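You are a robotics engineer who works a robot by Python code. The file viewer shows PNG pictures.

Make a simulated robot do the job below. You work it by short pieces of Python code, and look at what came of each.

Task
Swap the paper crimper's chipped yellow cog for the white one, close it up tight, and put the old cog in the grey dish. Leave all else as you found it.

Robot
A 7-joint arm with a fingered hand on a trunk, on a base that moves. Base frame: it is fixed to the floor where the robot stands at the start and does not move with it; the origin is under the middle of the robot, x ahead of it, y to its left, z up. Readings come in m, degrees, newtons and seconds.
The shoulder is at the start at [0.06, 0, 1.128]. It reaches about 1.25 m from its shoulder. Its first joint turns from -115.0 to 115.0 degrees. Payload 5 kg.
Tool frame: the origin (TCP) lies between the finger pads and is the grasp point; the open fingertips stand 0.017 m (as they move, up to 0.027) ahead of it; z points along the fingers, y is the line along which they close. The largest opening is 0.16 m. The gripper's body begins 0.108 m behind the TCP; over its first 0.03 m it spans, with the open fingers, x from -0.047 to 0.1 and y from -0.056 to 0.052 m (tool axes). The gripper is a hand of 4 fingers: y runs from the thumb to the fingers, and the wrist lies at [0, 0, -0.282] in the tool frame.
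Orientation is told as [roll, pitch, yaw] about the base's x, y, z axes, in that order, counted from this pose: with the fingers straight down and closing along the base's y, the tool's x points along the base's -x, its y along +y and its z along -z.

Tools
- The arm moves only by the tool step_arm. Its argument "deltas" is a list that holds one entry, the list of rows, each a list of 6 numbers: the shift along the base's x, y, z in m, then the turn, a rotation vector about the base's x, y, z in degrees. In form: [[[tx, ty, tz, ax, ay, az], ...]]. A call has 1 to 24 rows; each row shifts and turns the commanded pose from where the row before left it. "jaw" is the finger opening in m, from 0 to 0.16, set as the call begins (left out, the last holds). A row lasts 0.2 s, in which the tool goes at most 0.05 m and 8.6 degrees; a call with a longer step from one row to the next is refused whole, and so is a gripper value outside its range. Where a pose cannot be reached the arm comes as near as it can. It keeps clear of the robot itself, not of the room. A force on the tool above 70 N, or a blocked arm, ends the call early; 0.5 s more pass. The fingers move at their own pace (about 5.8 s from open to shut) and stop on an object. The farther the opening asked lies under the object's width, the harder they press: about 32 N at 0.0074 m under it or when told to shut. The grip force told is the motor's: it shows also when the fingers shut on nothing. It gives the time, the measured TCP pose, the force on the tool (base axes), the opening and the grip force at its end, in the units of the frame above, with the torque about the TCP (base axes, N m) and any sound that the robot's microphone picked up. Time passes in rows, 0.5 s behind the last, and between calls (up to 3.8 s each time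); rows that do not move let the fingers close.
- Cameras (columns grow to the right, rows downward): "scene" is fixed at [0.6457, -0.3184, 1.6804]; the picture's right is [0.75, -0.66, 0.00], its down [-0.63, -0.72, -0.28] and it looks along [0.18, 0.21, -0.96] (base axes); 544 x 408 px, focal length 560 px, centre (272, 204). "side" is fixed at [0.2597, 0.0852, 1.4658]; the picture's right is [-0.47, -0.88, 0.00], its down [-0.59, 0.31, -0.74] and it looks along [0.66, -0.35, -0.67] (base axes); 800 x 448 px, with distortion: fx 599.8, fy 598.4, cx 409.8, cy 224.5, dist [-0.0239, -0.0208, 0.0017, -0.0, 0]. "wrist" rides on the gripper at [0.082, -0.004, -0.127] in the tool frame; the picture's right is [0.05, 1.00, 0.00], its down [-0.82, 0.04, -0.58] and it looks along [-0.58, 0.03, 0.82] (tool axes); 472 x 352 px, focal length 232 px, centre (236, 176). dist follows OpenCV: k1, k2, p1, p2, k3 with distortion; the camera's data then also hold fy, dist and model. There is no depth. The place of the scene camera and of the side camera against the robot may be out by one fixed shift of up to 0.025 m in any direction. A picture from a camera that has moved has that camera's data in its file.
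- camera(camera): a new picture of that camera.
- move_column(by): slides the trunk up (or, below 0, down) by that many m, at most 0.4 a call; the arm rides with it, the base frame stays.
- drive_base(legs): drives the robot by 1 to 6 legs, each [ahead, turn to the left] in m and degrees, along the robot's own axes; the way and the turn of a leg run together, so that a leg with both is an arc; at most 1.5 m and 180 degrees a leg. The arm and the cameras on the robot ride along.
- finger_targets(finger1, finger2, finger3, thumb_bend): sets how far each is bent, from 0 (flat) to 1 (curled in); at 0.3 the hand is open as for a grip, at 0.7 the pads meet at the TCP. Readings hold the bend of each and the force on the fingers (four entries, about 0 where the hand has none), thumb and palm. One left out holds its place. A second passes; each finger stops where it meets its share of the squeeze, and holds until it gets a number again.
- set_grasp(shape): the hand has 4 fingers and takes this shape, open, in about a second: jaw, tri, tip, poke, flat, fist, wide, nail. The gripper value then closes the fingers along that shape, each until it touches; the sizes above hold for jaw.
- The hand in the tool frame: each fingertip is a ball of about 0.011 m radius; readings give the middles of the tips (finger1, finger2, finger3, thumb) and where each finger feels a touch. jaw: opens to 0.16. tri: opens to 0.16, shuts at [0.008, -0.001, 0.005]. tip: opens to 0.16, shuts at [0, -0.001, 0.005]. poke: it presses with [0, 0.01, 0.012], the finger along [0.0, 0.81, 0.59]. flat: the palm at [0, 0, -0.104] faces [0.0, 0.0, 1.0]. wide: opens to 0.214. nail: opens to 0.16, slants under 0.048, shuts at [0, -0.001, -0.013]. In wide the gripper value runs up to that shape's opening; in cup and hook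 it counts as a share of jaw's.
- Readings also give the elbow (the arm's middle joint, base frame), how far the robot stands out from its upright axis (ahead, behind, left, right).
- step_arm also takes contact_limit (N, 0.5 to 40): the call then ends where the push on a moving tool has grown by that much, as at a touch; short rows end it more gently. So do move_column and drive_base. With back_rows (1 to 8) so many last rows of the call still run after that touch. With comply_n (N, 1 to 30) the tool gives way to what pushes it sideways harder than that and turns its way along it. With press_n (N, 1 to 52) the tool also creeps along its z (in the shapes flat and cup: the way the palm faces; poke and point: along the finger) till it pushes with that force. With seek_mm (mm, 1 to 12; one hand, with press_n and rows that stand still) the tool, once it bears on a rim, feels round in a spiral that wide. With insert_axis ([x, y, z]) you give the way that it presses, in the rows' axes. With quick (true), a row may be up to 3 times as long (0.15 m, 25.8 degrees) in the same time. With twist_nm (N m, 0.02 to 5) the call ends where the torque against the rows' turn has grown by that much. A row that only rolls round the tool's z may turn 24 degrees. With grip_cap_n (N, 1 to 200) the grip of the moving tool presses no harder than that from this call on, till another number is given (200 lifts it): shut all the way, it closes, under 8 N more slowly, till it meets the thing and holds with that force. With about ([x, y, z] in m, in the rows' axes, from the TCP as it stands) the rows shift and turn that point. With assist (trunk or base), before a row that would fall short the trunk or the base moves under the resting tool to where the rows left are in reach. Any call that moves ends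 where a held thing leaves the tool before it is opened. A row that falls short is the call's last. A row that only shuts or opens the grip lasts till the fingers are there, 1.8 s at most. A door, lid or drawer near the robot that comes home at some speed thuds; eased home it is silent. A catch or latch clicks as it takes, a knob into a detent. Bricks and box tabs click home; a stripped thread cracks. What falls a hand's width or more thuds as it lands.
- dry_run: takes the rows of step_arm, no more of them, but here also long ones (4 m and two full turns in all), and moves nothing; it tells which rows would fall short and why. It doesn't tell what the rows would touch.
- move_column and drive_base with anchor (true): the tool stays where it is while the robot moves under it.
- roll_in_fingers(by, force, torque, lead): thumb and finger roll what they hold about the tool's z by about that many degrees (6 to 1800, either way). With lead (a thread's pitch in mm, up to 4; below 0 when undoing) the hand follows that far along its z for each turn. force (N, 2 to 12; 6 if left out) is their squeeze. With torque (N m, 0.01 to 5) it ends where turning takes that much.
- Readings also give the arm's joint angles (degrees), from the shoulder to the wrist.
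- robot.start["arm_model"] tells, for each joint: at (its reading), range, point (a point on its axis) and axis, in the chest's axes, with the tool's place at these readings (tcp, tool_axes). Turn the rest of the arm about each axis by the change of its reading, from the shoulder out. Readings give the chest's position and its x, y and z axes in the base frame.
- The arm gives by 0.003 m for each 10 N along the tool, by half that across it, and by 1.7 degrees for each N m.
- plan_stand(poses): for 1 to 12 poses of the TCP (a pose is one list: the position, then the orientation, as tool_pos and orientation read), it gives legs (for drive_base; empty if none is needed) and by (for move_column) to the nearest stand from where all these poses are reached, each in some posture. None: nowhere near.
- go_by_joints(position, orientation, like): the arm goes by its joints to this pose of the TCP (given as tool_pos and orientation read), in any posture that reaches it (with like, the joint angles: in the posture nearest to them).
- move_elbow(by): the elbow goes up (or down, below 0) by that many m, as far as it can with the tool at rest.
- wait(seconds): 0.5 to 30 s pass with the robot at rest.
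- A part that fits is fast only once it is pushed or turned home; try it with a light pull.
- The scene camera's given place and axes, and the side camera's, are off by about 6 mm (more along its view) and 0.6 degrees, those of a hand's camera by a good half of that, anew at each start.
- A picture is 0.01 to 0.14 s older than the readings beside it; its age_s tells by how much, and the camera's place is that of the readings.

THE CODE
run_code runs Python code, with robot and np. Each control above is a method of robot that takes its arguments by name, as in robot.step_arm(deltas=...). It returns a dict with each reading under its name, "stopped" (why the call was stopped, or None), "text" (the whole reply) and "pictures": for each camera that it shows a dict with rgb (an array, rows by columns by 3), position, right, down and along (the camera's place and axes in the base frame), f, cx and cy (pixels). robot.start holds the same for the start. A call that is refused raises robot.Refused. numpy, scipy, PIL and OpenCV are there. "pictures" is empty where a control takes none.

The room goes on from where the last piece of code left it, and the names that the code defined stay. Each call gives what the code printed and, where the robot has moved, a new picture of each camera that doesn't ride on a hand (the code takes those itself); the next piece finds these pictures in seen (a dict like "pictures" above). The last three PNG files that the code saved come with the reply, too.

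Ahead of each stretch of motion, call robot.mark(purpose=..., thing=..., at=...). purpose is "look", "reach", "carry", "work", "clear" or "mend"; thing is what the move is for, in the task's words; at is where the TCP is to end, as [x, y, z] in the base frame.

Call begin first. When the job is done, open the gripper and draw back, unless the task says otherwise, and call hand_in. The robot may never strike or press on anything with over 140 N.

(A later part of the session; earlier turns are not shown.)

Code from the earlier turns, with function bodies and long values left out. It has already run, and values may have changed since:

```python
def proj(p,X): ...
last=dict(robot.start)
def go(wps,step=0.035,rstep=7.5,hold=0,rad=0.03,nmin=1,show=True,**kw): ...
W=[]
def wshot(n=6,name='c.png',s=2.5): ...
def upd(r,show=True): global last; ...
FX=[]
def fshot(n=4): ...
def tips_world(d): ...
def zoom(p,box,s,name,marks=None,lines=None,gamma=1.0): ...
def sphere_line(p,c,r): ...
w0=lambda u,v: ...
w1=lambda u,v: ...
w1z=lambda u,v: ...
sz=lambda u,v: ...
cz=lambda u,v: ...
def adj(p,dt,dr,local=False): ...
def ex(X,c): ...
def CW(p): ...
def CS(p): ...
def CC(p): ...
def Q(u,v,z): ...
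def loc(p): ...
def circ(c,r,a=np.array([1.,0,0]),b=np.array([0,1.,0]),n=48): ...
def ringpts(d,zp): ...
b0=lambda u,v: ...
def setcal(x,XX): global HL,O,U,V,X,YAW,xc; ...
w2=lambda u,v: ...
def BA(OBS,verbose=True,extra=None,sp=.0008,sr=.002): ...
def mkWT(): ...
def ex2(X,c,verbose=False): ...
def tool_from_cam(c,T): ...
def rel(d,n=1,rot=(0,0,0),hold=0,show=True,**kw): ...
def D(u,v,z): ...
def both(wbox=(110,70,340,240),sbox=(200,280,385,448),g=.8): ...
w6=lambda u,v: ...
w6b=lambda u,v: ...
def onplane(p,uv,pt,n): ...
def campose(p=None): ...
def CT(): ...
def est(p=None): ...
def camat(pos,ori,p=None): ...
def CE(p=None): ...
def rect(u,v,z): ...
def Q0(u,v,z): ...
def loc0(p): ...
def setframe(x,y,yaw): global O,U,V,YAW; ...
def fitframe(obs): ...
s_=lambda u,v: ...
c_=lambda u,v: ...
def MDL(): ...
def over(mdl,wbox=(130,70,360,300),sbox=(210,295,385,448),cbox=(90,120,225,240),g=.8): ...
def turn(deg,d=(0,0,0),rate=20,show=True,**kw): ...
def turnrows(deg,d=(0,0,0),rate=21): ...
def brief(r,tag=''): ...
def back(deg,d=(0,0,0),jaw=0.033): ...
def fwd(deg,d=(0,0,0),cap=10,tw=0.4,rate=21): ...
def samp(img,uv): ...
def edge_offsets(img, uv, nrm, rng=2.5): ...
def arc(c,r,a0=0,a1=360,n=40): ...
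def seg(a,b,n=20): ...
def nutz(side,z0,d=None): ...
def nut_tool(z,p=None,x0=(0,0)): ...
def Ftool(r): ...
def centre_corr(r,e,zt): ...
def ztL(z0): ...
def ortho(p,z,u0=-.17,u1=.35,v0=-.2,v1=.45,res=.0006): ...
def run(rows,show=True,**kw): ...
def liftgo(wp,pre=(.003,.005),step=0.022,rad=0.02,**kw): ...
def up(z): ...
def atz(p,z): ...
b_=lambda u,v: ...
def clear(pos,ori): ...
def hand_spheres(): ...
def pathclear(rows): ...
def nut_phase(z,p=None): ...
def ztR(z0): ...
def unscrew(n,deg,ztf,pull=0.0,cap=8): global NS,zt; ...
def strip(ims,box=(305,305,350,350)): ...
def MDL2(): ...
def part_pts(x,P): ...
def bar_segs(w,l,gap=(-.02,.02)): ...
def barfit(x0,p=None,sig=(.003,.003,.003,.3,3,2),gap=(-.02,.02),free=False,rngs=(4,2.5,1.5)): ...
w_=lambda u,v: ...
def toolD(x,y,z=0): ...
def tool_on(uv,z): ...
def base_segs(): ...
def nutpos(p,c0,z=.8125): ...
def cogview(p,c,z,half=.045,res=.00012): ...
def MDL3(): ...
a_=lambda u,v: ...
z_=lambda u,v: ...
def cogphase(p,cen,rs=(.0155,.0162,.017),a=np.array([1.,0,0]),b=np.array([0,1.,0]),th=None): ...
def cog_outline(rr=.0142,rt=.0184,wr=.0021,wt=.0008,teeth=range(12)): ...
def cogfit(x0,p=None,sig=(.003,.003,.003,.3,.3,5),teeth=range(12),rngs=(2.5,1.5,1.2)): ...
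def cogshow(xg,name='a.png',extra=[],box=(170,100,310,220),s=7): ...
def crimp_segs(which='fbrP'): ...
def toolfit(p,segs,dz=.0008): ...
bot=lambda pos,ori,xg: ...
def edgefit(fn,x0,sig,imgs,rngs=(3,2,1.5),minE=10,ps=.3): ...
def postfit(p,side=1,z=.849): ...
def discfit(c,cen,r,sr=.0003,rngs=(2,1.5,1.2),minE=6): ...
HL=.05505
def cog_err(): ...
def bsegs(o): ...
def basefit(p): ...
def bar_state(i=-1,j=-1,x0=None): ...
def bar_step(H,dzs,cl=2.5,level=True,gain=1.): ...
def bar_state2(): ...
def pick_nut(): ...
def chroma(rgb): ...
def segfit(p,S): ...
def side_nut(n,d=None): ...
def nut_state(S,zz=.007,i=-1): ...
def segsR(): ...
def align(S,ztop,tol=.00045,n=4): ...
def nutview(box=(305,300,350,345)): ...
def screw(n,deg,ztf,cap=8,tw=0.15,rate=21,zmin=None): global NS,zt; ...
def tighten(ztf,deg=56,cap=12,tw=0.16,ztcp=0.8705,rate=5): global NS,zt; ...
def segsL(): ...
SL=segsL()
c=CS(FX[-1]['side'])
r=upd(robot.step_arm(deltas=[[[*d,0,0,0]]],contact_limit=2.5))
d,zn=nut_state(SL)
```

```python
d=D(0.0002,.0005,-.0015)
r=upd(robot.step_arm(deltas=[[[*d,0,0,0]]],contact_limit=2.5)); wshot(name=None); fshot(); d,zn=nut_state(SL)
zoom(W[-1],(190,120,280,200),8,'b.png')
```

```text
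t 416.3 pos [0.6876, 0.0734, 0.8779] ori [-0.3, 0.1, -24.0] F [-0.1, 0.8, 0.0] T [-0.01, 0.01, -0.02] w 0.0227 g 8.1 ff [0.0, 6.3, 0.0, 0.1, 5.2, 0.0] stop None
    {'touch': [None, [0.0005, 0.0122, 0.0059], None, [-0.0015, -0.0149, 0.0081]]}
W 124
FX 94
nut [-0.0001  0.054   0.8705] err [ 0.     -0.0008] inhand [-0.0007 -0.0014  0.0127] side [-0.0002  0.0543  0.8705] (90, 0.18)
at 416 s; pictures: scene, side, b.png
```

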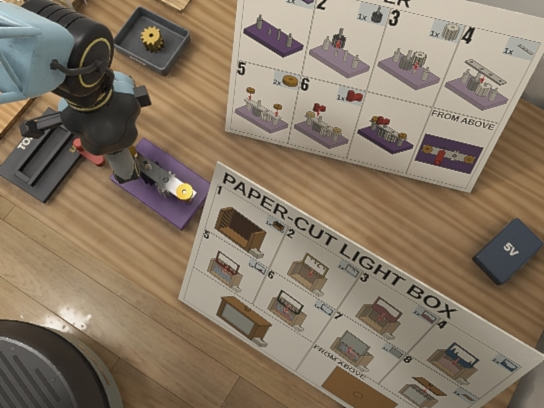

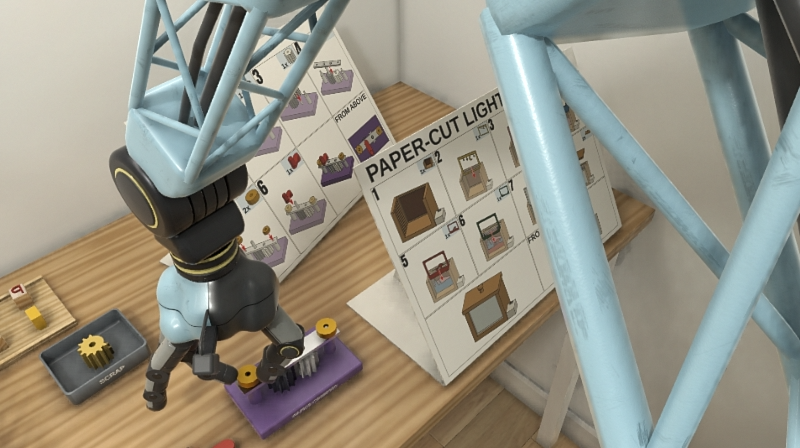

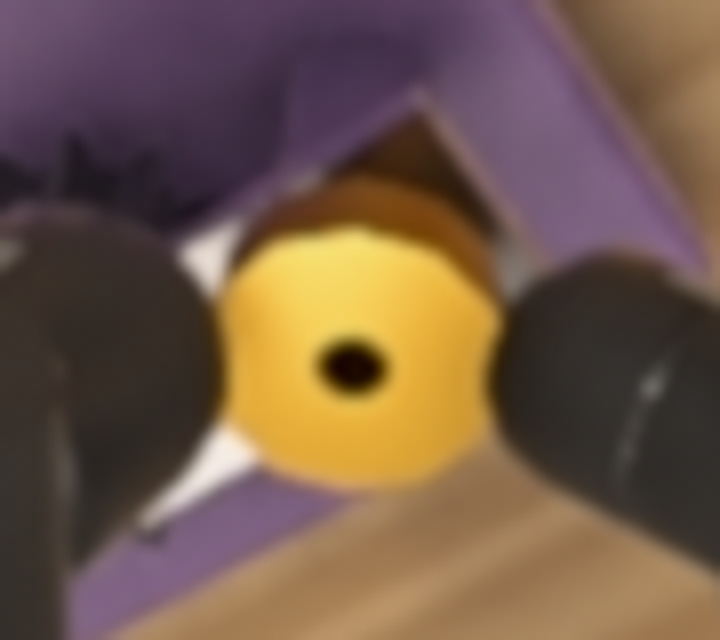

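```python
d=D(0.0001,.0006,-.001)
r=upd(robot.step_arm(deltas=[[[*d,0,0,0]]],contact_limit=2.5)); wshot(name=None); fshot(); d,zn=nut_state(SL)
print(ztL(.8697))
zoom(W[-1],(190,120,280,200),8,'b.png');zoom(W[22],(190,120,280,200),8,'c.png')
c=CS(FX[-1]['side']); zoom(c,(200,330,320,420),8,'a.png',lines=[proj(c,circ(Q(0,HL,.8695),.0127))])
```

```text
t 417.3 pos [0.6874, 0.0747, 0.8755] ori [-0.3, 0.1, -24.0] F [-0.9, -0.8, 0.0] T [-0.06, 0.03, -0.02] w 0.0227 g 8.0 ff [0.0, 5.9, 0.2, 0.0, 7.1, 0.1] stop stopped in row 1: the force on the tool changed by as much as was asked; the commanded pose now lies on the row's line, as far along as the tool got
    {'touch': [None, [-0.0014, 0.011, 0.0068], None, [-0.0013, -0.0141, 0.007]], 'stopped in row 1': "the force on the tool changed by as much as was asked; the commanded pose now lies on the row's line, as far along as the tool got"}
W 125
FX 95
nut [-0.0001  0.0546  0.8687] err [ 0.     -0.0002] inhand [-0.0007 -0.0015  0.0128] side [0.0003 0.055  0.8687] (90, 0.2)
(np.float64(0.8691262490774893), (80, 0.09))
at 417 s; pictures: scene, side, b.png, c.png, a.png
```

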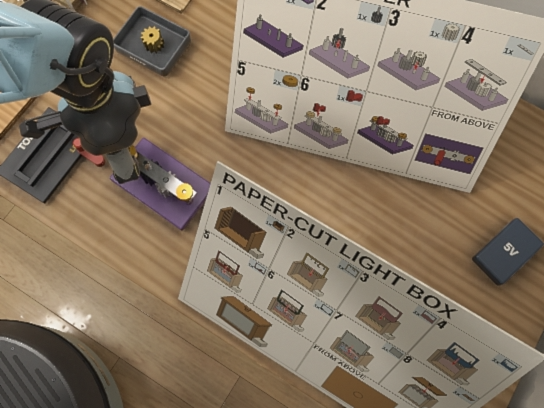

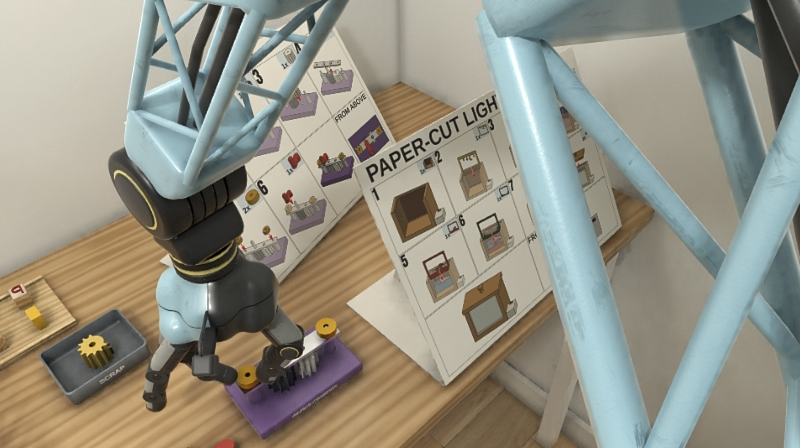

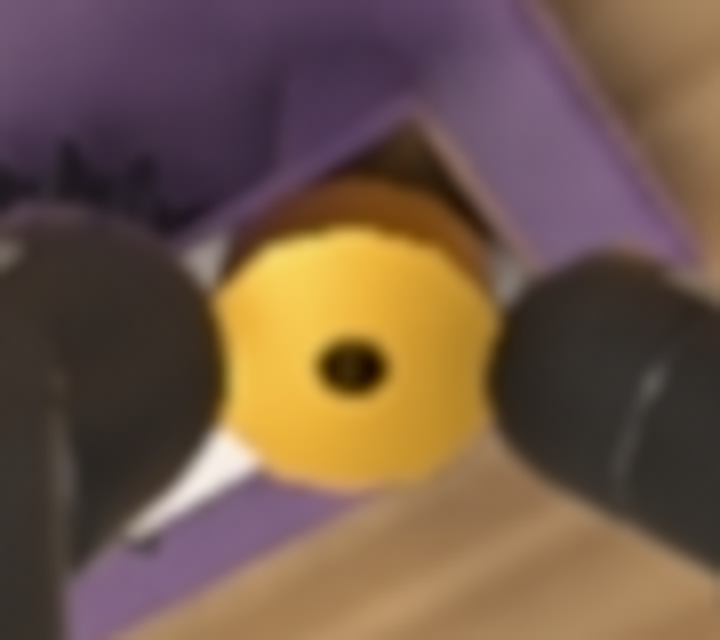

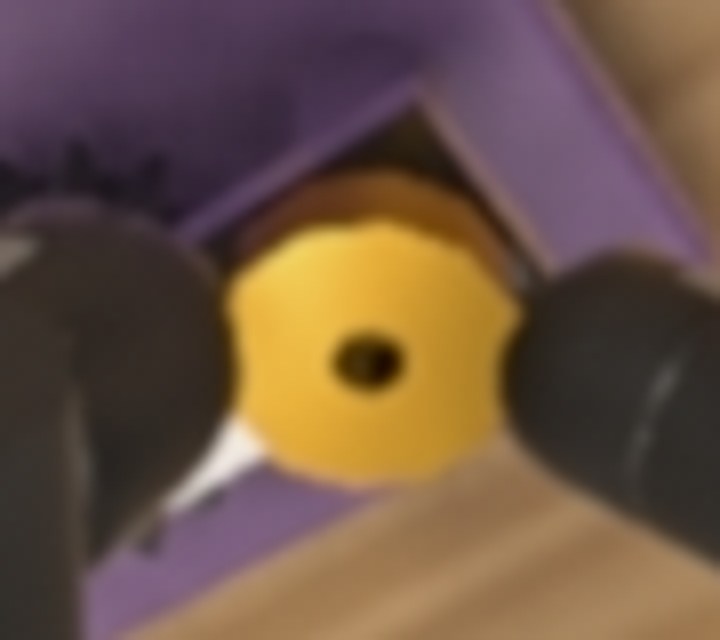

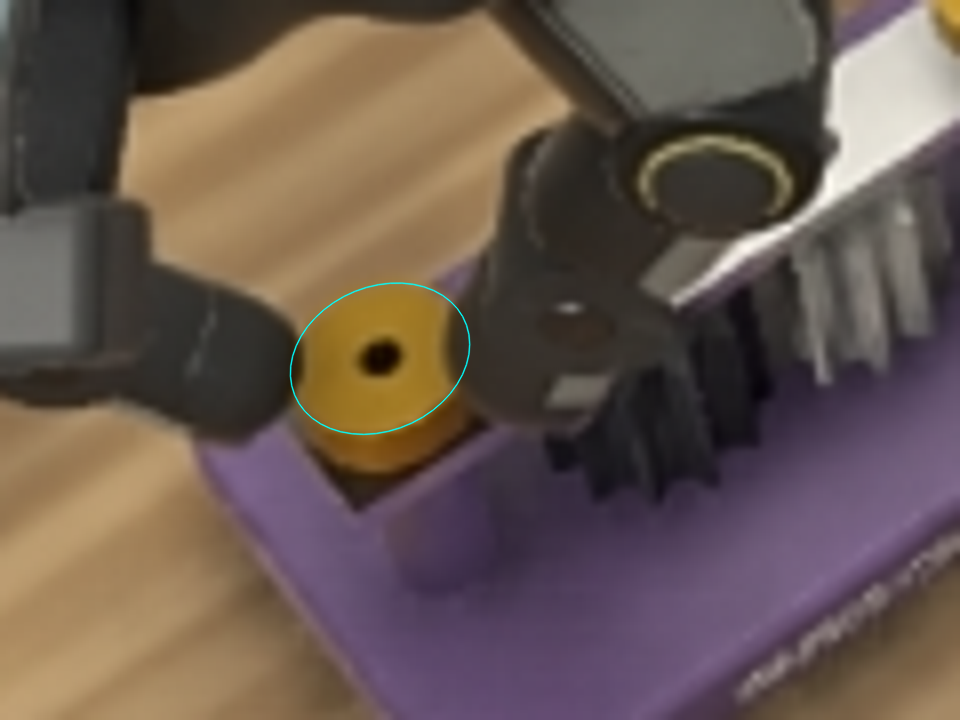

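```python
robot.mark(purpose='work',thing='left nut',at=Q(0,HL,.8685).tolist())
ab=toolD(-.0007,-.0011)
rows=[[-.0001,-.0001,-.0002,0,0,-5]]+[[0,0,-.00004,0,0,-15]]*6+[[0,0,0,0,0,-5]]
r=upd(robot.step_arm(deltas=[rows],about=ab.tolist(),twist_nm=.12)); brief(r,'first')
wshot(name='a.png'); fshot(); e=est(); print(loc(e[0]),nut_tool(.007),nut_phase(.007),nut_phase(.007,W[-2]))
zt=.8690; NS=1
```

```text
t 419.3 pos [0.6887, 0.074, 0.8772] ori [-0.2, 0.2, -124.3] F [1.8, 1.9, 1.4] T [0.03, -0.01, 0.07] w 0.0214 g 8.2 ff [0.1, 6.0, 0.0, 0.1, 5.9, 0.0] stop None
    {'touch': [None, [0.0014, 0.0119, 0.0084], None, [-0.0013, -0.0129, 0.0084]]}
first t 419.3 p [0.6887, 0.074, 0.8772] yaw -124.3 F [1.8, 1.9, 1.4] Tz 0.07 w 0.0214 ff 6.0 5.9 idle 0.1 0.0 tch [[0.0014, 0.0119, 0.0084], [-0.0013, -0.0129, 0.0084]]  
W 126
FX 96
[0.001  0.0541 0.8765] (array([ 0.0006, -0.0007,  0.0125]), (20, 0.21)) (20.4, 0.12) (27.9, 0.21)
at 419 s; pictures: scene, side, a.png
```

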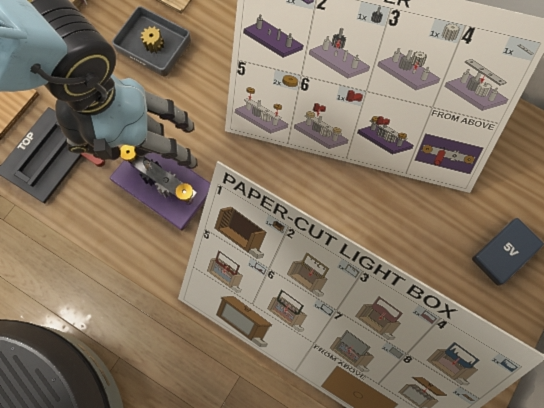

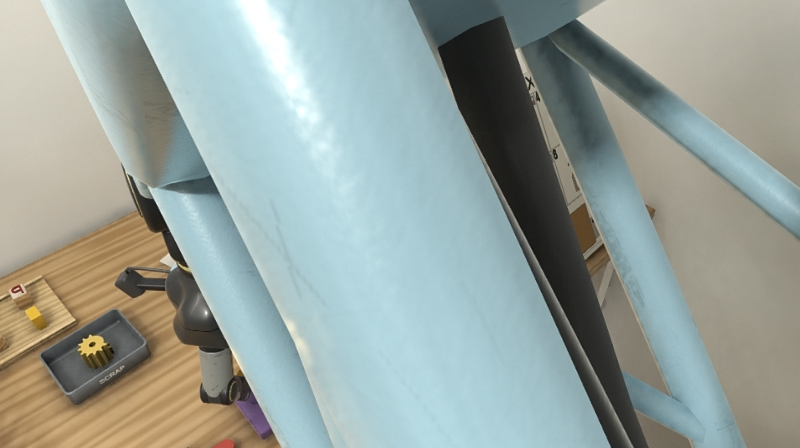

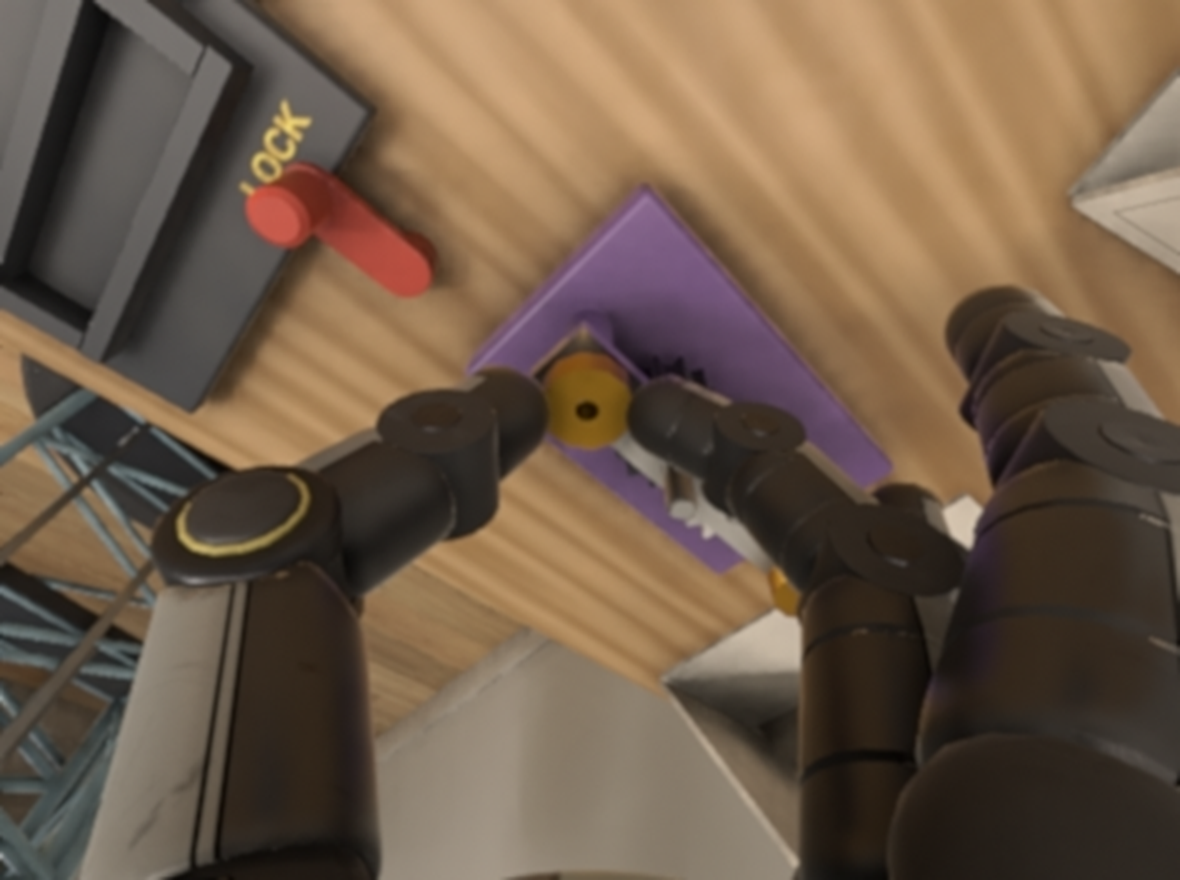

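```python
ims=screw(3,100,ztL)
from PIL import Image
Image.fromarray(np.hstack([np.array(i) for i in ims])).save('a.png')
```

```text
back t 422.0 p [0.6881, 0.0718, 0.874] yaw -23.8 F [-0.6, -0.4, -0.4] Tz -0.01 w 0.0328 ff 0.0 0.0 idle 0.0 0.1 tch []  
W 127
FX 97
   after stroke 1 nut top 0.8687 (80, 0.09) tool [0.001  0.0535 0.874 ] (array([ 0.0005, -0.0001,  0.0129]), (26, 0.19)) (28.9, 0.17)
turn t 424.7 p [0.6878, 0.0734, 0.8729] yaw -124.6 F [-3.2, -1.4, 1.7] Tz 0.03 w 0.0207 ff 6.9 8.7 idle 0.0 0.0 tch [[0.0013, 0.0116, 0.0066], [0.0004, -0.0143, 0.0052]]  
W 128
back t 427.5 p [0.6878, 0.0737, 0.8728] yaw -23.9 F [-0.2, 0.1, 0.3] Tz 0.03 w 0.032 ff 0.1 0.0 idle 0.1 0.0 tch []  
W 129
FX 98
   after stroke 2 nut top 0.8686 (78, 0.11) tool [0.0007 0.0553 0.8723] (array([-0.0001, -0.0007,  0.0127]), (27, 0.18)) (2.8, 0.14)
turn t 430.4 p [0.6884, 0.0732, 0.873] yaw -123.9 F [-0.9, -0.4, -1.4] Tz 0.01 w 0.0217 ff 6.5 6.2 idle 0.1 0.0 tch [[-0.0007, 0.0121, 0.0063], [0.0011, -0.0131, 0.0048]]  
W 130
back t 433.3 p [0.6868, 0.0733, 0.8726] yaw -24.1 F [0.9, 0.7, 0.6] Tz 0.0 w 0.0316 ff 0.0 0.0 idle 0.0 0.1 tch []  
W 131
FX 99
   after stroke 3 nut top 0.8683 (80, 0.1) tool [0.0001 0.055  0.873 ] (array([0.0001, 0.    , 0.0127]), (28, 0.22)) (18.7, 0.16)
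turn t 435.8 p [0.6883, 0.0742, 0.8733] yaw -124.5 F [1.3, -1.9, -0.9] Tz 0.02 w 0.0197 ff 8.4 5.9 idle 0.0 0.0 tch [[0.0, 0.0127, 0.0078], [0.0007, -0.012, 0.0058]]  
W 132
at 436 s; pictures: scene, side, a.png
```

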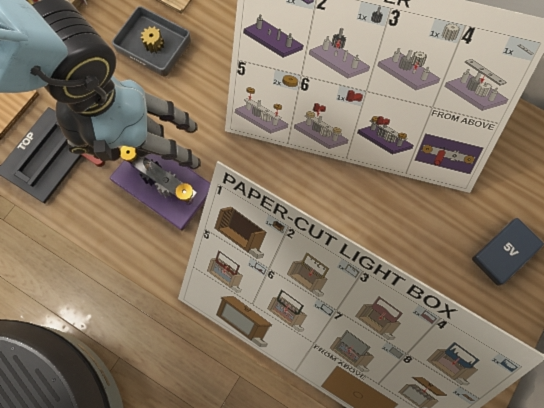

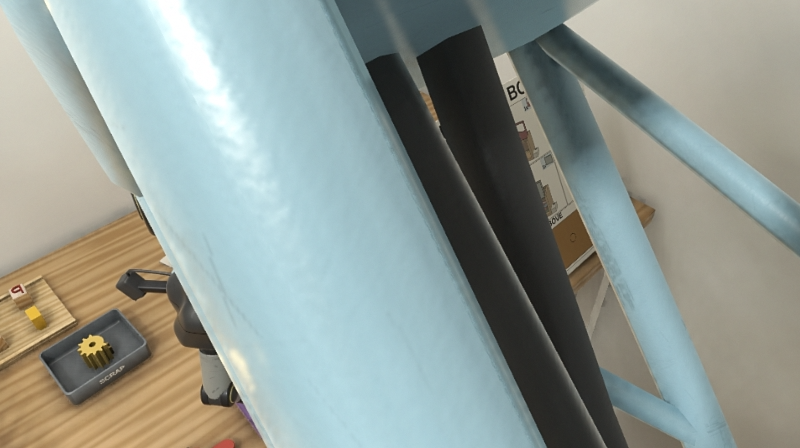

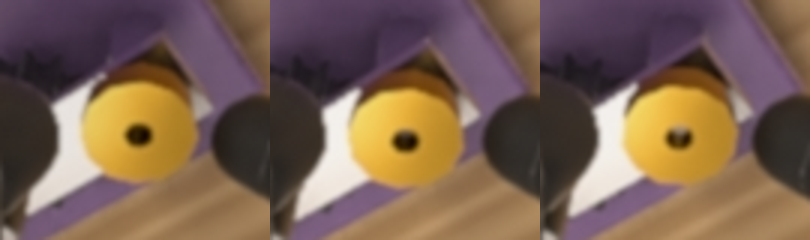

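```python
print(last['elbow'],last['joint angles'])
ims=screw(5,100,ztL)
print(last['elbow'],last['joint angles'])
Image.fromarray(np.hstack([np.array(i) for i in ims])).save('a.png')
```

```text
[0.3832, 0.0636, 1.5038] [-12.2, 36.2, -7.2, 108.5, 8.0, 35.8, 34.4]
back t 438.6 p [0.688, 0.0743, 0.8727] yaw -23.7 F [0.3, -0.9, 0.3] Tz -0.02 w 0.0332 ff 0.1 0.1 idle 0.1 0.0 tch []  
W 133
FX 100
   after stroke 4 nut top 0.8679 (79, 0.08) tool [0.0011 0.0557 0.8724] (array([-0.0007, -0.0008,  0.0129]), (27, 0.22)) (25.7, 0.2)
turn t 441.3 p [0.688, 0.0748, 0.8729] yaw -124.0 F [-0.3, 0.7, -0.6] Tz 0.03 w 0.0224 ff 7.0 6.4 idle 0.1 0.0 tch [[-0.0006, 0.0139, 0.0075], [-0.0008, -0.0116, 0.0051]]  
W 134
back t 444.0 p [0.6882, 0.0721, 0.8736] yaw -23.7 F [0.4, -0.4, -0.1] Tz 0.01 w 0.0322 ff 0.0 0.0 idle 0.0 0.0 tch []  
W 135
FX 101
   after stroke 5 nut top 0.8677 (80, 0.07) tool [0.0007 0.0539 0.8726] (array([0.0004, 0.0004, 0.0128]), (26, 0.2)) (28.2, 0.17)
turn t 447.0 p [0.6872, 0.0739, 0.8732] yaw -123.9 F [0.2, -0.9, 1.8] Tz 0.04 w 0.021 ff 7.4 7.7 idle 0.0 0.0 tch [[0.0011, 0.0133, 0.0062], [-0.0022, -0.0133, 0.0063]]  
W 136
back t 449.7 p [0.6887, 0.0743, 0.871] yaw -24.0 F [-0.2, -0.6, -0.2] Tz 0.0 w 0.0334 ff 0.0 0.0 idle 0.0 0.0 tch []  
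W 137
FX 102
   after stroke 6 nut top 0.8674 (80, 0.07) tool [0.0015 0.0552 0.8714] (array([ 0.0003, -0.    ,  0.0128]), (27, 0.24)) (1.8, 0.15)
turn t 452.4 p [0.6882, 0.0747, 0.8725] yaw -124.1 F [0.3, 3.3, 0.2] Tz 0.01 w 0.02 ff 5.8 7.8 idle 0.0 0.0 tch [[-0.0011, 0.0117, 0.0054], [0.001, -0.0129, 0.0052]]  
W 138
back t 455.1 p [0.6888, 0.0743, 0.8719] yaw -23.8 F [0.1, 0.0, -0.3] Tz 0.0 w 0.0322 ff 0.0 0.1 idle 0.0 0.1 tch []  
W 139
FX 103
   after stroke 7 nut top 0.8671 (80, 0.11) tool [0.0024 0.0547 0.8722] (array([ 0.0011, -0.0009,  0.0128]), (27, 0.24)) (20.3, 0.17)
turn t 457.9 p [0.6892, 0.0732, 0.8727] yaw -123.9 F [-1.8, -1.9, -0.3] Tz 0.03 w 0.0207 ff 5.5 5.3 idle 0.1 0.0 tch [[0.0009, 0.011, 0.0065], [-0.0001, -0.0138, 0.0064]]  
W 140
back t 460.7 p [0.6875, 0.0724, 0.874] yaw -23.7 F [-0.9, 0.5, 0.5] Tz -0.01 w 0.032 ff 0.0 0.1 idle 0.1 0.0 tch []  
W 141
FX 104
   after stroke 8 nut top 0.867 (80, 0.08) tool [0.0003 0.0536 0.8732] (array([-0.0002,  0.0008,  0.0128]), (26, 0.21)) (25.2, 0.2)
turn t 463.3 p [0.687, 0.0735, 0.8721] yaw -124.4 F [-1.4, 3.3, 1.8] Tz 0.02 w 0.0201 ff 6.5 9.3 idle 0.0 0.0 tch [[0.0011, 0.0132, 0.0067], [-0.0013, -0.0127, 0.0061]]  
W 142
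[0.3826, 0.0597, 1.5045] [-11.3, 36.3, -6.2, 108.5, 7.2, 35.6, 34.7]
at 463 s; pictures: scene, side, a.png
```

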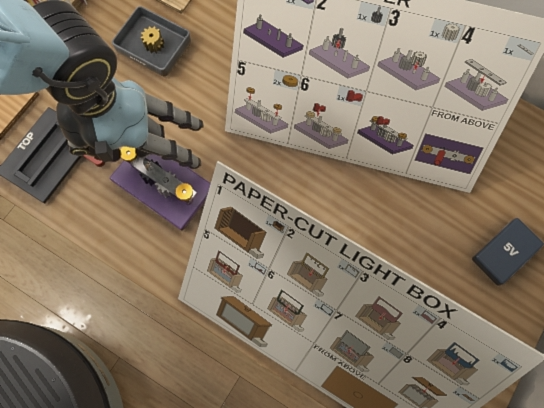

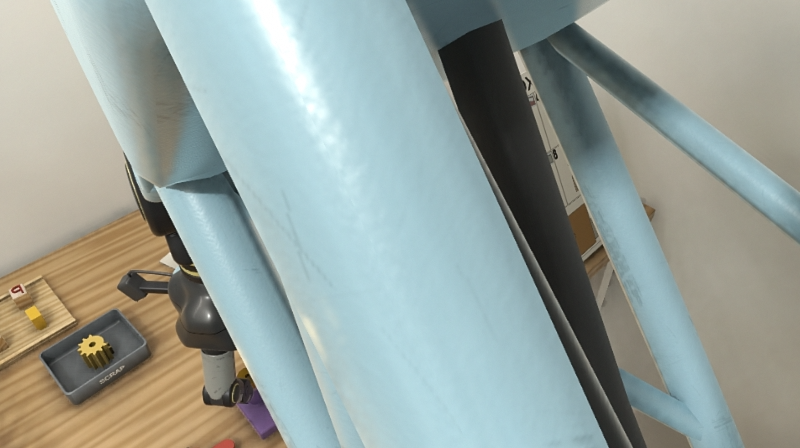

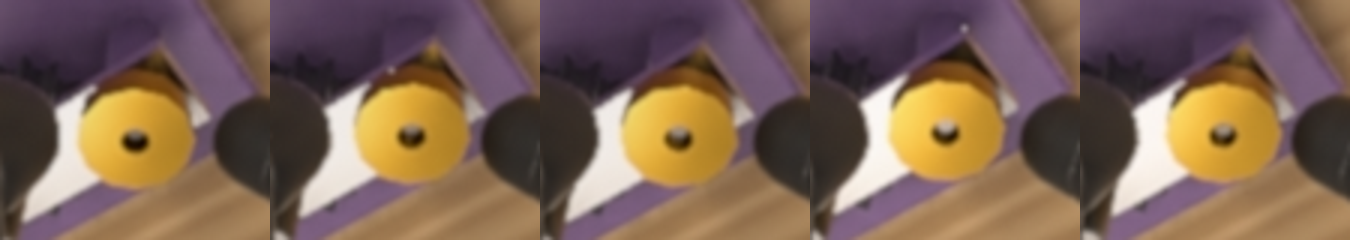

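```python
for j in range(3,19):
    try:
        x,q=nutz(1,.867,FX[j]); print(j,x,q,FX[j]['ori'],FX[j]['tool_pos'])
    except Exception as e: print(j,e)
c=CS(FX[-1]['side']); zoom(c,(160,300,380,448),5,'a.png',lines=[proj(c,m) for m in MDL()])
```

```text
3 [ 0.8667 -0.0007  0.0124] (35, 0.59) [ 0.  -0.1 17.4] [0.6904 0.0294 0.8805]
4 [0.8676 0.0012 0.0125] (35, 0.33) [ 0.   0.  17.4] [0.6891 0.0317 0.8807]
5 [0.8694 0.0013 0.0127] (42, 0.25) [ 0.  -0.1 17.4] [0.6881 0.0321 0.8896]
6 [0.8659 0.0009 0.0127] (4, 0.51) [  0.1   0.5 -73. ] [0.6434 0.125  0.8447]
7 [ 0.8687 -0.0004  0.012 ] (29, 0.28) [ -0.1   0.2 -73. ] [0.6784 0.0684 0.8677]
8 [ 0.8676 -0.      0.013 ] (58, 0.15) [  0.8   0.6 -69.3] [0.6873 0.0694 0.8808]
9 [ 0.8668 -0.0008  0.0122] (23, 0.07) [   0.1   -0.1 -127.7] [0.6855 0.0726 0.8898]
10 [0.8703 0.0005 0.0128] (11, 0.31) [   0.1   -0.3 -109.7] [0.6861 0.0732 0.8726]
11 [ 0.8669 -0.0001  0.0127] (78, 0.08) [  0.   -0.2 -23.7] [0.689  0.0732 0.8734]
12 [ 0.867  -0.0001  0.0126] (77, 0.11) [  0.1   0.  -23.8] [0.6882 0.0749 0.8734]
13 [ 0.8673 -0.0001  0.0126] (79, 0.1) [ -0.1  -0.1 -23.5] [0.6867 0.075  0.8732]
14 [ 0.8677 -0.      0.0126] (78, 0.09) [  0.    0.  -23.5] [0.688  0.0731 0.8723]
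15 [ 0.8678 -0.      0.0126] (77, 0.08) [  0.2   0.  -23.7] [0.686  0.074  0.8724]
16 [0.8682 0.0001 0.0126] (78, 0.1) [  0.   -0.2 -23.4] [0.6876 0.0734 0.8744]
17 [0.8685 0.0001 0.0126] (76, 0.06) [  0.1  -0.2 -23.7] [0.6873 0.0735 0.8762]
18 [0.8687 0.     0.0126] (75, 0.11) [ -0.3   0.  -23.7] [0.6877 0.0746 0.8765]
at 463 s; pictures: a.png
```

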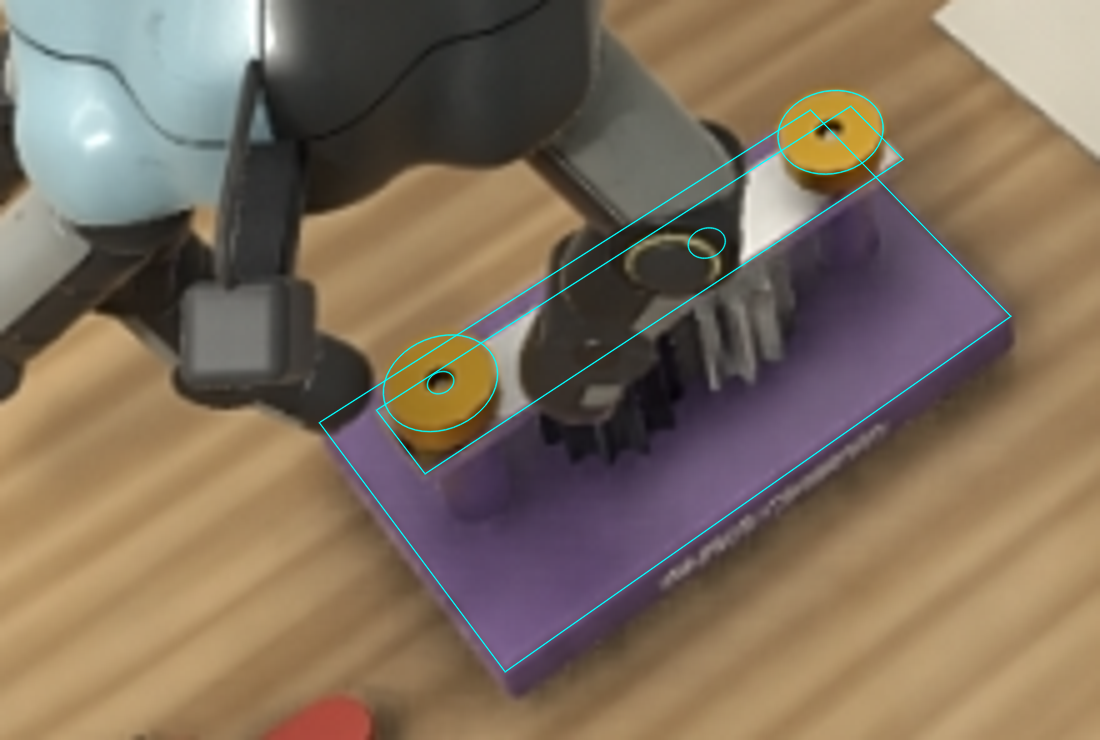

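```python
ims=screw(2,100,ztL,tw=.13,rate=17)
Image.fromarray(np.hstack([np.array(i) for i in ims])).save('a.png')
```

```text
back t 466.0 p [0.6873, 0.0738, 0.8725] yaw -23.8 F [-0.1, -0.2, -0.4] Tz -0.03 w 0.0326 ff 0.0 0.0 idle 0.0 0.0 tch []  
W 143
FX 105
   after stroke 9 nut top 0.8666 (80, 0.07) tool [0.0005 0.0551 0.8728] (array([-0.0002, -0.0004,  0.0128]), (27, 0.22)) (28.4, 0.17)
turn t 468.8 p [0.6879, 0.0741, 0.8725] yaw -124.2 F [-1.0, -0.3, 0.3] Tz 0.01 w 0.0224 ff 6.3 7.4 idle 0.1 0.0 tch [[0.0018, 0.0125, 0.0064], [-0.0006, -0.0131, 0.0066]]  
W 144
back t 471.5 p [0.6875, 0.0723, 0.8725] yaw -23.8 F [0.5, -1.0, -0.5] Tz -0.03 w 0.032 ff 0.1 0.1 idle 0.0 0.0 tch []  
W 145
FX 106
   after stroke 10 nut top 0.8664 (78, 0.09) tool [0.0006 0.0542 0.8724] (array([-0.0002,  0.0006,  0.0127]), (27, 0.15)) (0.7, 0.09)
turn t 474.4 p [0.6869, 0.0736, 0.8727] yaw -124.5 F [-0.9, 1.0, 0.7] Tz 0.03 w 0.0223 ff 6.8 7.9 idle 0.0 0.0 tch [[-0.0001, 0.0127, 0.0072], [0.0003, -0.0135, 0.0074]]  
W 146
at 474 s; pictures: scene, side, a.png
```

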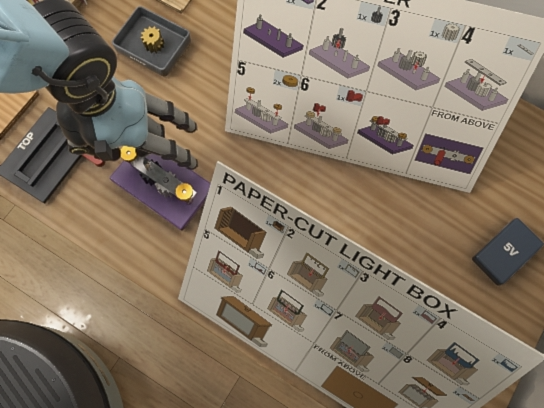

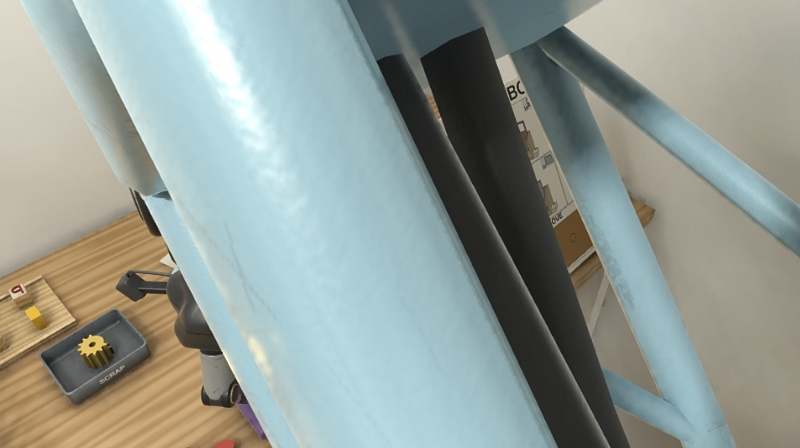

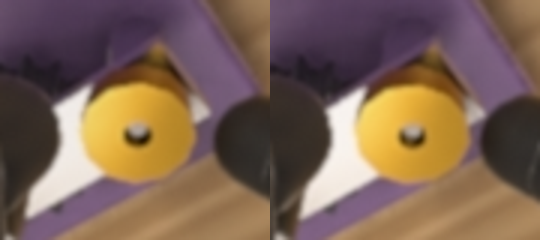

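```python
def ztS(z0):
    try: print('   side fit',nutz(1,.866))
    except Exception as e: print(e)
    return .8662,None
r=tighten(ztS,deg=56)
zoom(W[-2],(190,120,280,200),8,'a.png');zoom(W[-1],(190,120,280,200),8,'b.png')
```

```text
back t 476.9 p [0.6888, 0.0743, 0.8701] yaw -47.7 F [0.1, -0.3, -0.6] Tz 0.0 w 0.0326 ff 0.0 0.0 idle 0.1 0.1 tch []  
W 147
FX 107
   side fit (array([ 0.866 , -0.0001,  0.0126]), (69, 0.08))
   nut top 0.8662 tool [0.0016 0.055  0.8702] (array([-0.0001, -0.0009,  0.0129]), (28, 0.24)) (15.3, 0.15) world phase 27.078928338085063
turn t 482.1 p [0.6879, 0.0734, 0.8707] yaw -103.8 F [-0.2, -1.4, -2.3] Tz 0.09 w 0.0205 ff 10.3 10.4 idle 0.1 0.0 tch [[0.0003, 0.0133, 0.0066], [0.0009, -0.013, 0.0049]]  
W 148
    (12.8, 0.21) world phase 3.4834786472899566
at 482 s; pictures: scene, side, a.png, b.png
```

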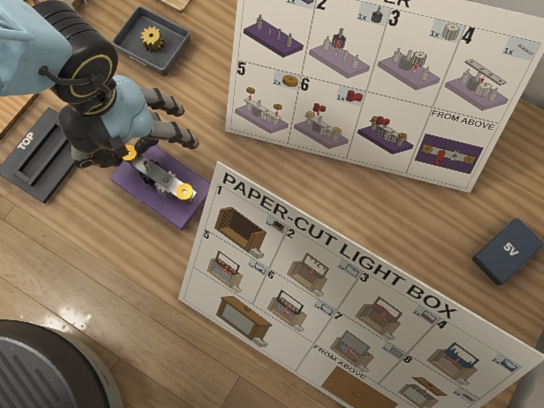

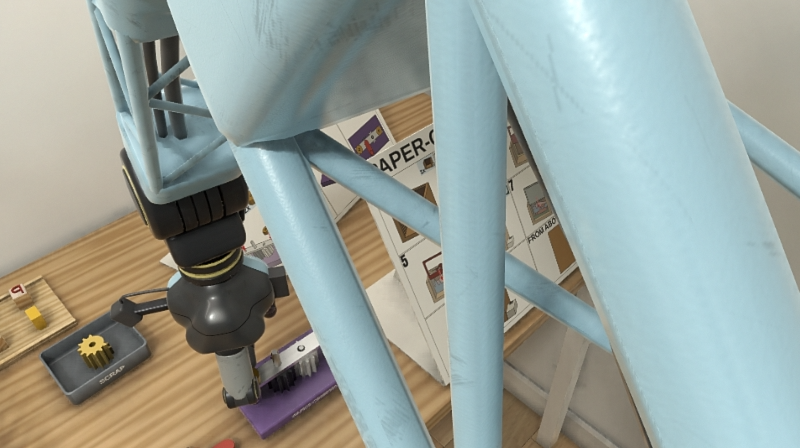

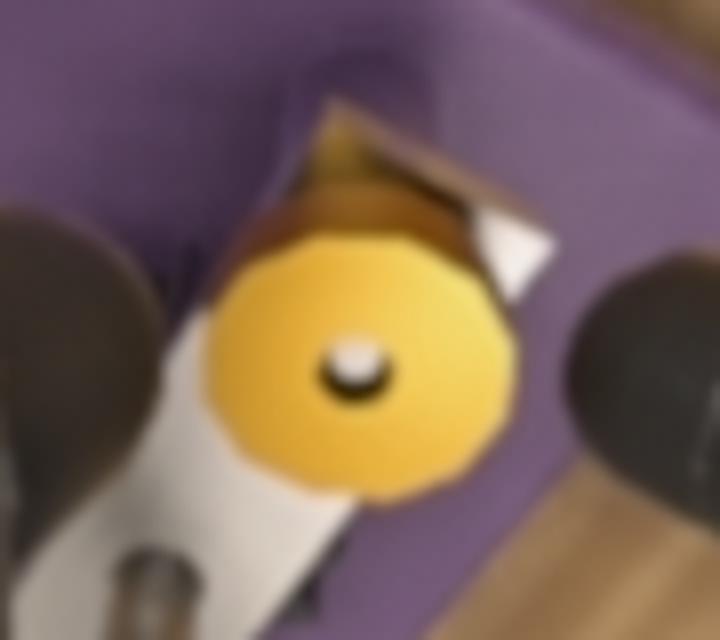

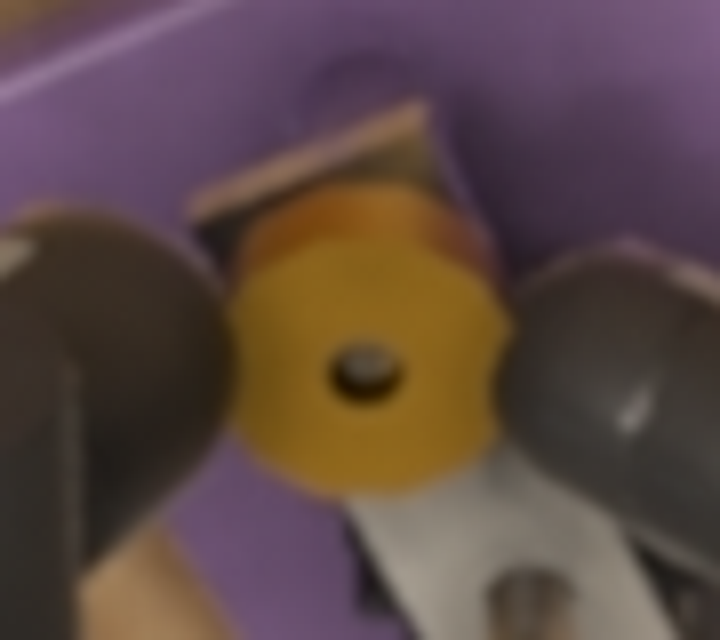

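```python
r=tighten(ztS,deg=32,cap=20,tw=0.22,ztcp=0.868,rate=3.2)
print(r['text'][-400:])
zoom(W[-2],(190,120,280,200),8,'a.png');zoom(W[-1],(0,0,472,352),2.5,'b.png',lines=[proj(CE(),m) for m in MDL()])
```

```text
back t 485.1 p [0.6861, 0.0732, 0.867] yaw -60.5 F [1.1, 0.3, -0.6] Tz -0.03 w 0.0318 ff 0.0 0.0 idle 0.0 0.0 tch []  
W 149
FX 108
   side fit (array([ 0.8661, -0.    ,  0.0127]), (64, 0.08))
   nut top 0.8662 tool [-0.0009  0.0553  0.8669] (array([-0.0002,  0.001 ,  0.0126]), (27, 0.21)) (26.7, 0.16) world phase 2.8620440390415354
turn t 489.1 p [0.6878, 0.074, 0.8663] yaw -92.3 F [-2.5, -0.8, -0.4] Tz 0.11 w 0.0207 ff 17.6 19.5 idle 0.1 0.0 tch [[0.0001, 0.0112, 0.0059], [0.0008, -0.0136, 0.004]]  
W 150
    (14.0, 0.05) world phase 13.714044275985174
oint angles: [-5.3, 36.6, 1.7, 108.4, -1.4, 34.9, 10.1]
elbow: [0.3898, 0.0326, 1.5016]
joints allow a turn about the tool's z of: [210.0, -230.0]
trunk travel left (down, up): [-0.482, 0.508]
robot x, y, heading: [0.0006, -0.0022, 0.3]
stands out: [0.801, 0.31, 0.35, 0.35]
chest position: [0.0001, 0.0009, 1.1269]
chest axes: [[1.0, -0.0001, -0.0001], [0.0001, 1.0, -0.0001], [0.0001, 0.0001, 1.0]]
at 489 s; pictures: scene, side, a.png, b.png
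```

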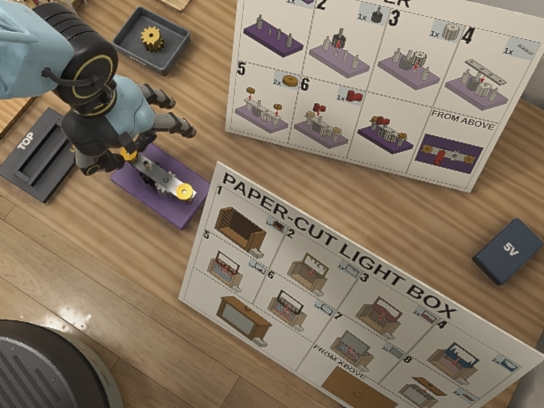

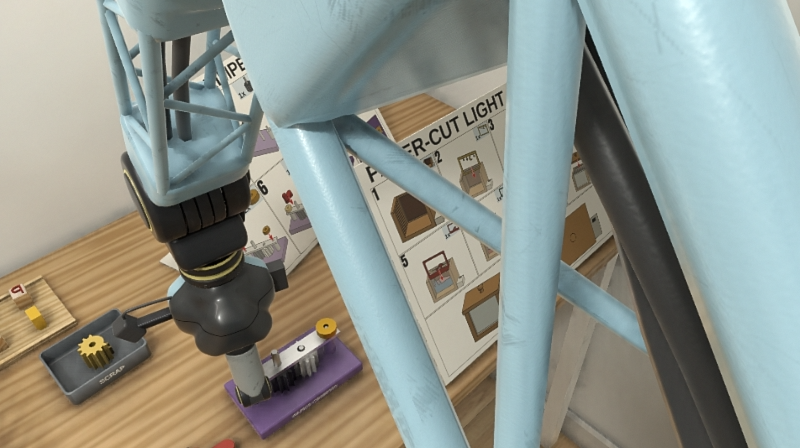

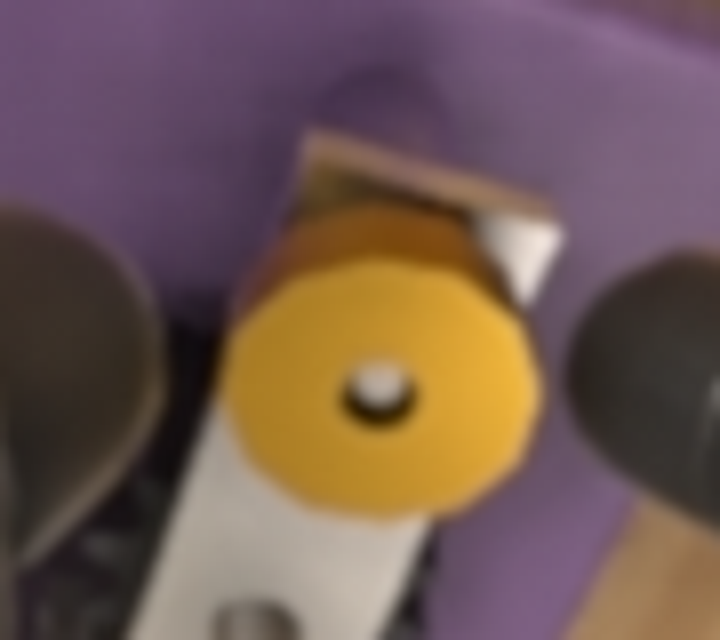

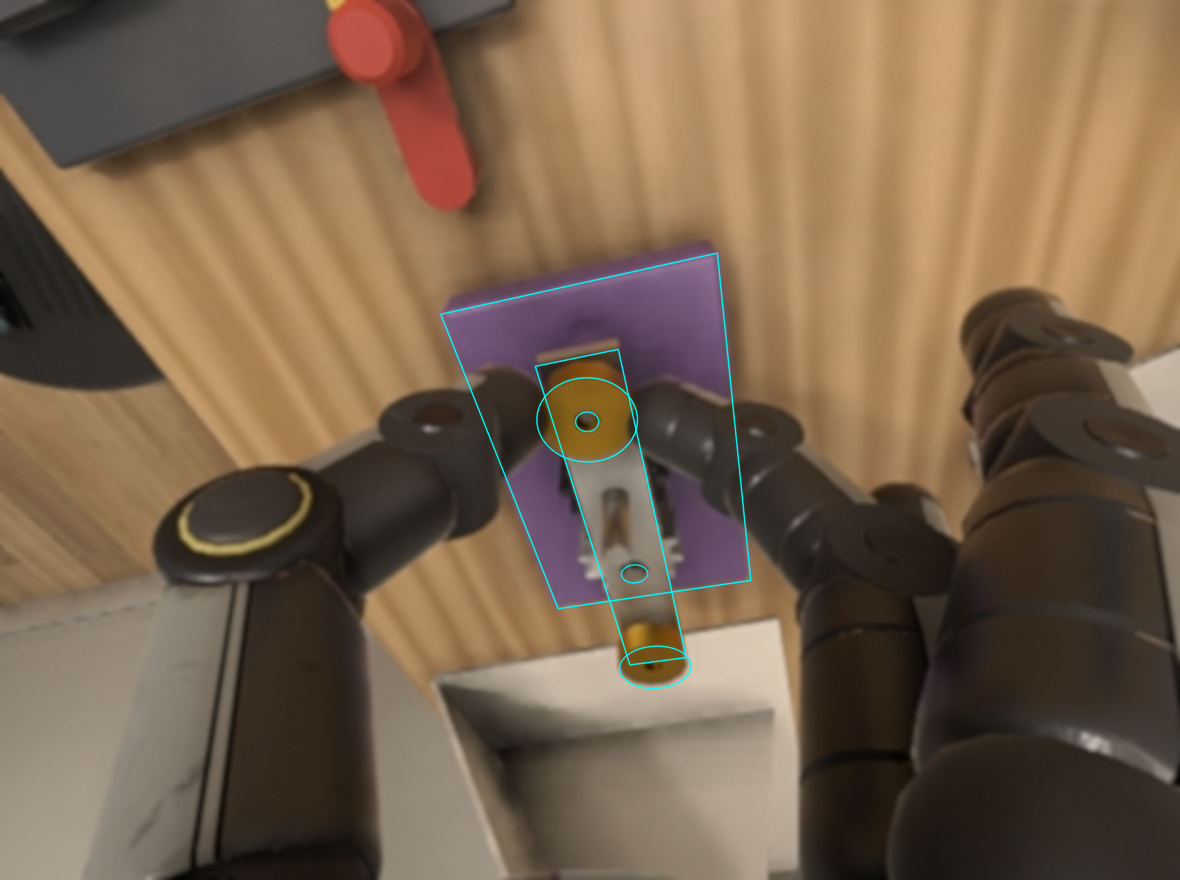

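```python
r=tighten(ztS,deg=32,cap=20,tw=0.22,ztcp=0.868,rate=3.2)
print(r['text'][-300:])
zoom(W[-2],(190,120,280,200),8,'a.png');zoom(W[-1],(0,0,472,352),2.5,'b.png',lines=[proj(CE(),m) for m in MDL()]);zoom(W[-1],(190,120,280,200),8,'c.png')
```

```text
back t 491.4 p [0.6879, 0.0726, 0.8692] yaw -60.5 F [-0.4, 0.3, 0.4] Tz 0.05 w 0.0343 ff 0.0 0.0 idle 0.0 0.0 tch []  
W 151
FX 109
   side fit (array([0.8663, 0.0003, 0.0128]), (56, 0.14))
   nut top 0.8662 tool [0.0012 0.0538 0.869 ] (array([0.0003, 0.0004, 0.0128]), (27, 0.2)) (14.6, 0.11) world phase 14.934727409176503
turn t 495.5 p [0.6876, 0.0735, 0.8667] yaw -76.1 F [-1.1, -0.5, -0.3] Tz 0.18 w 0.0223 ff 17.5 18.7 idle 0.0 0.0 tch [[-0.0003, 0.0123, 0.0054], [0.0011, -0.0128, 0.0034]]  stopped in row 11: the torque grew by the amount asked; the commanded pose is now the measured one
W 152
    (9.6, 0.15) world phase 4.290164555281066
8]
robot x, y, heading: [0.0006, -0.0022, 0.3]
stands out: [0.802, 0.31, 0.35, 0.35]
chest position: [0.0001, 0.001, 1.127]
chest axes: [[1.0, 0.0, -0.0001], [0.0, 1.0, -0.0002], [0.0001, 0.0002, 1.0]]
stopped in row 11: the torque grew by the amount asked; the commanded pose is now the measured one
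at 495 s; pictures: scene, side, a.png, b.png, c.png
```

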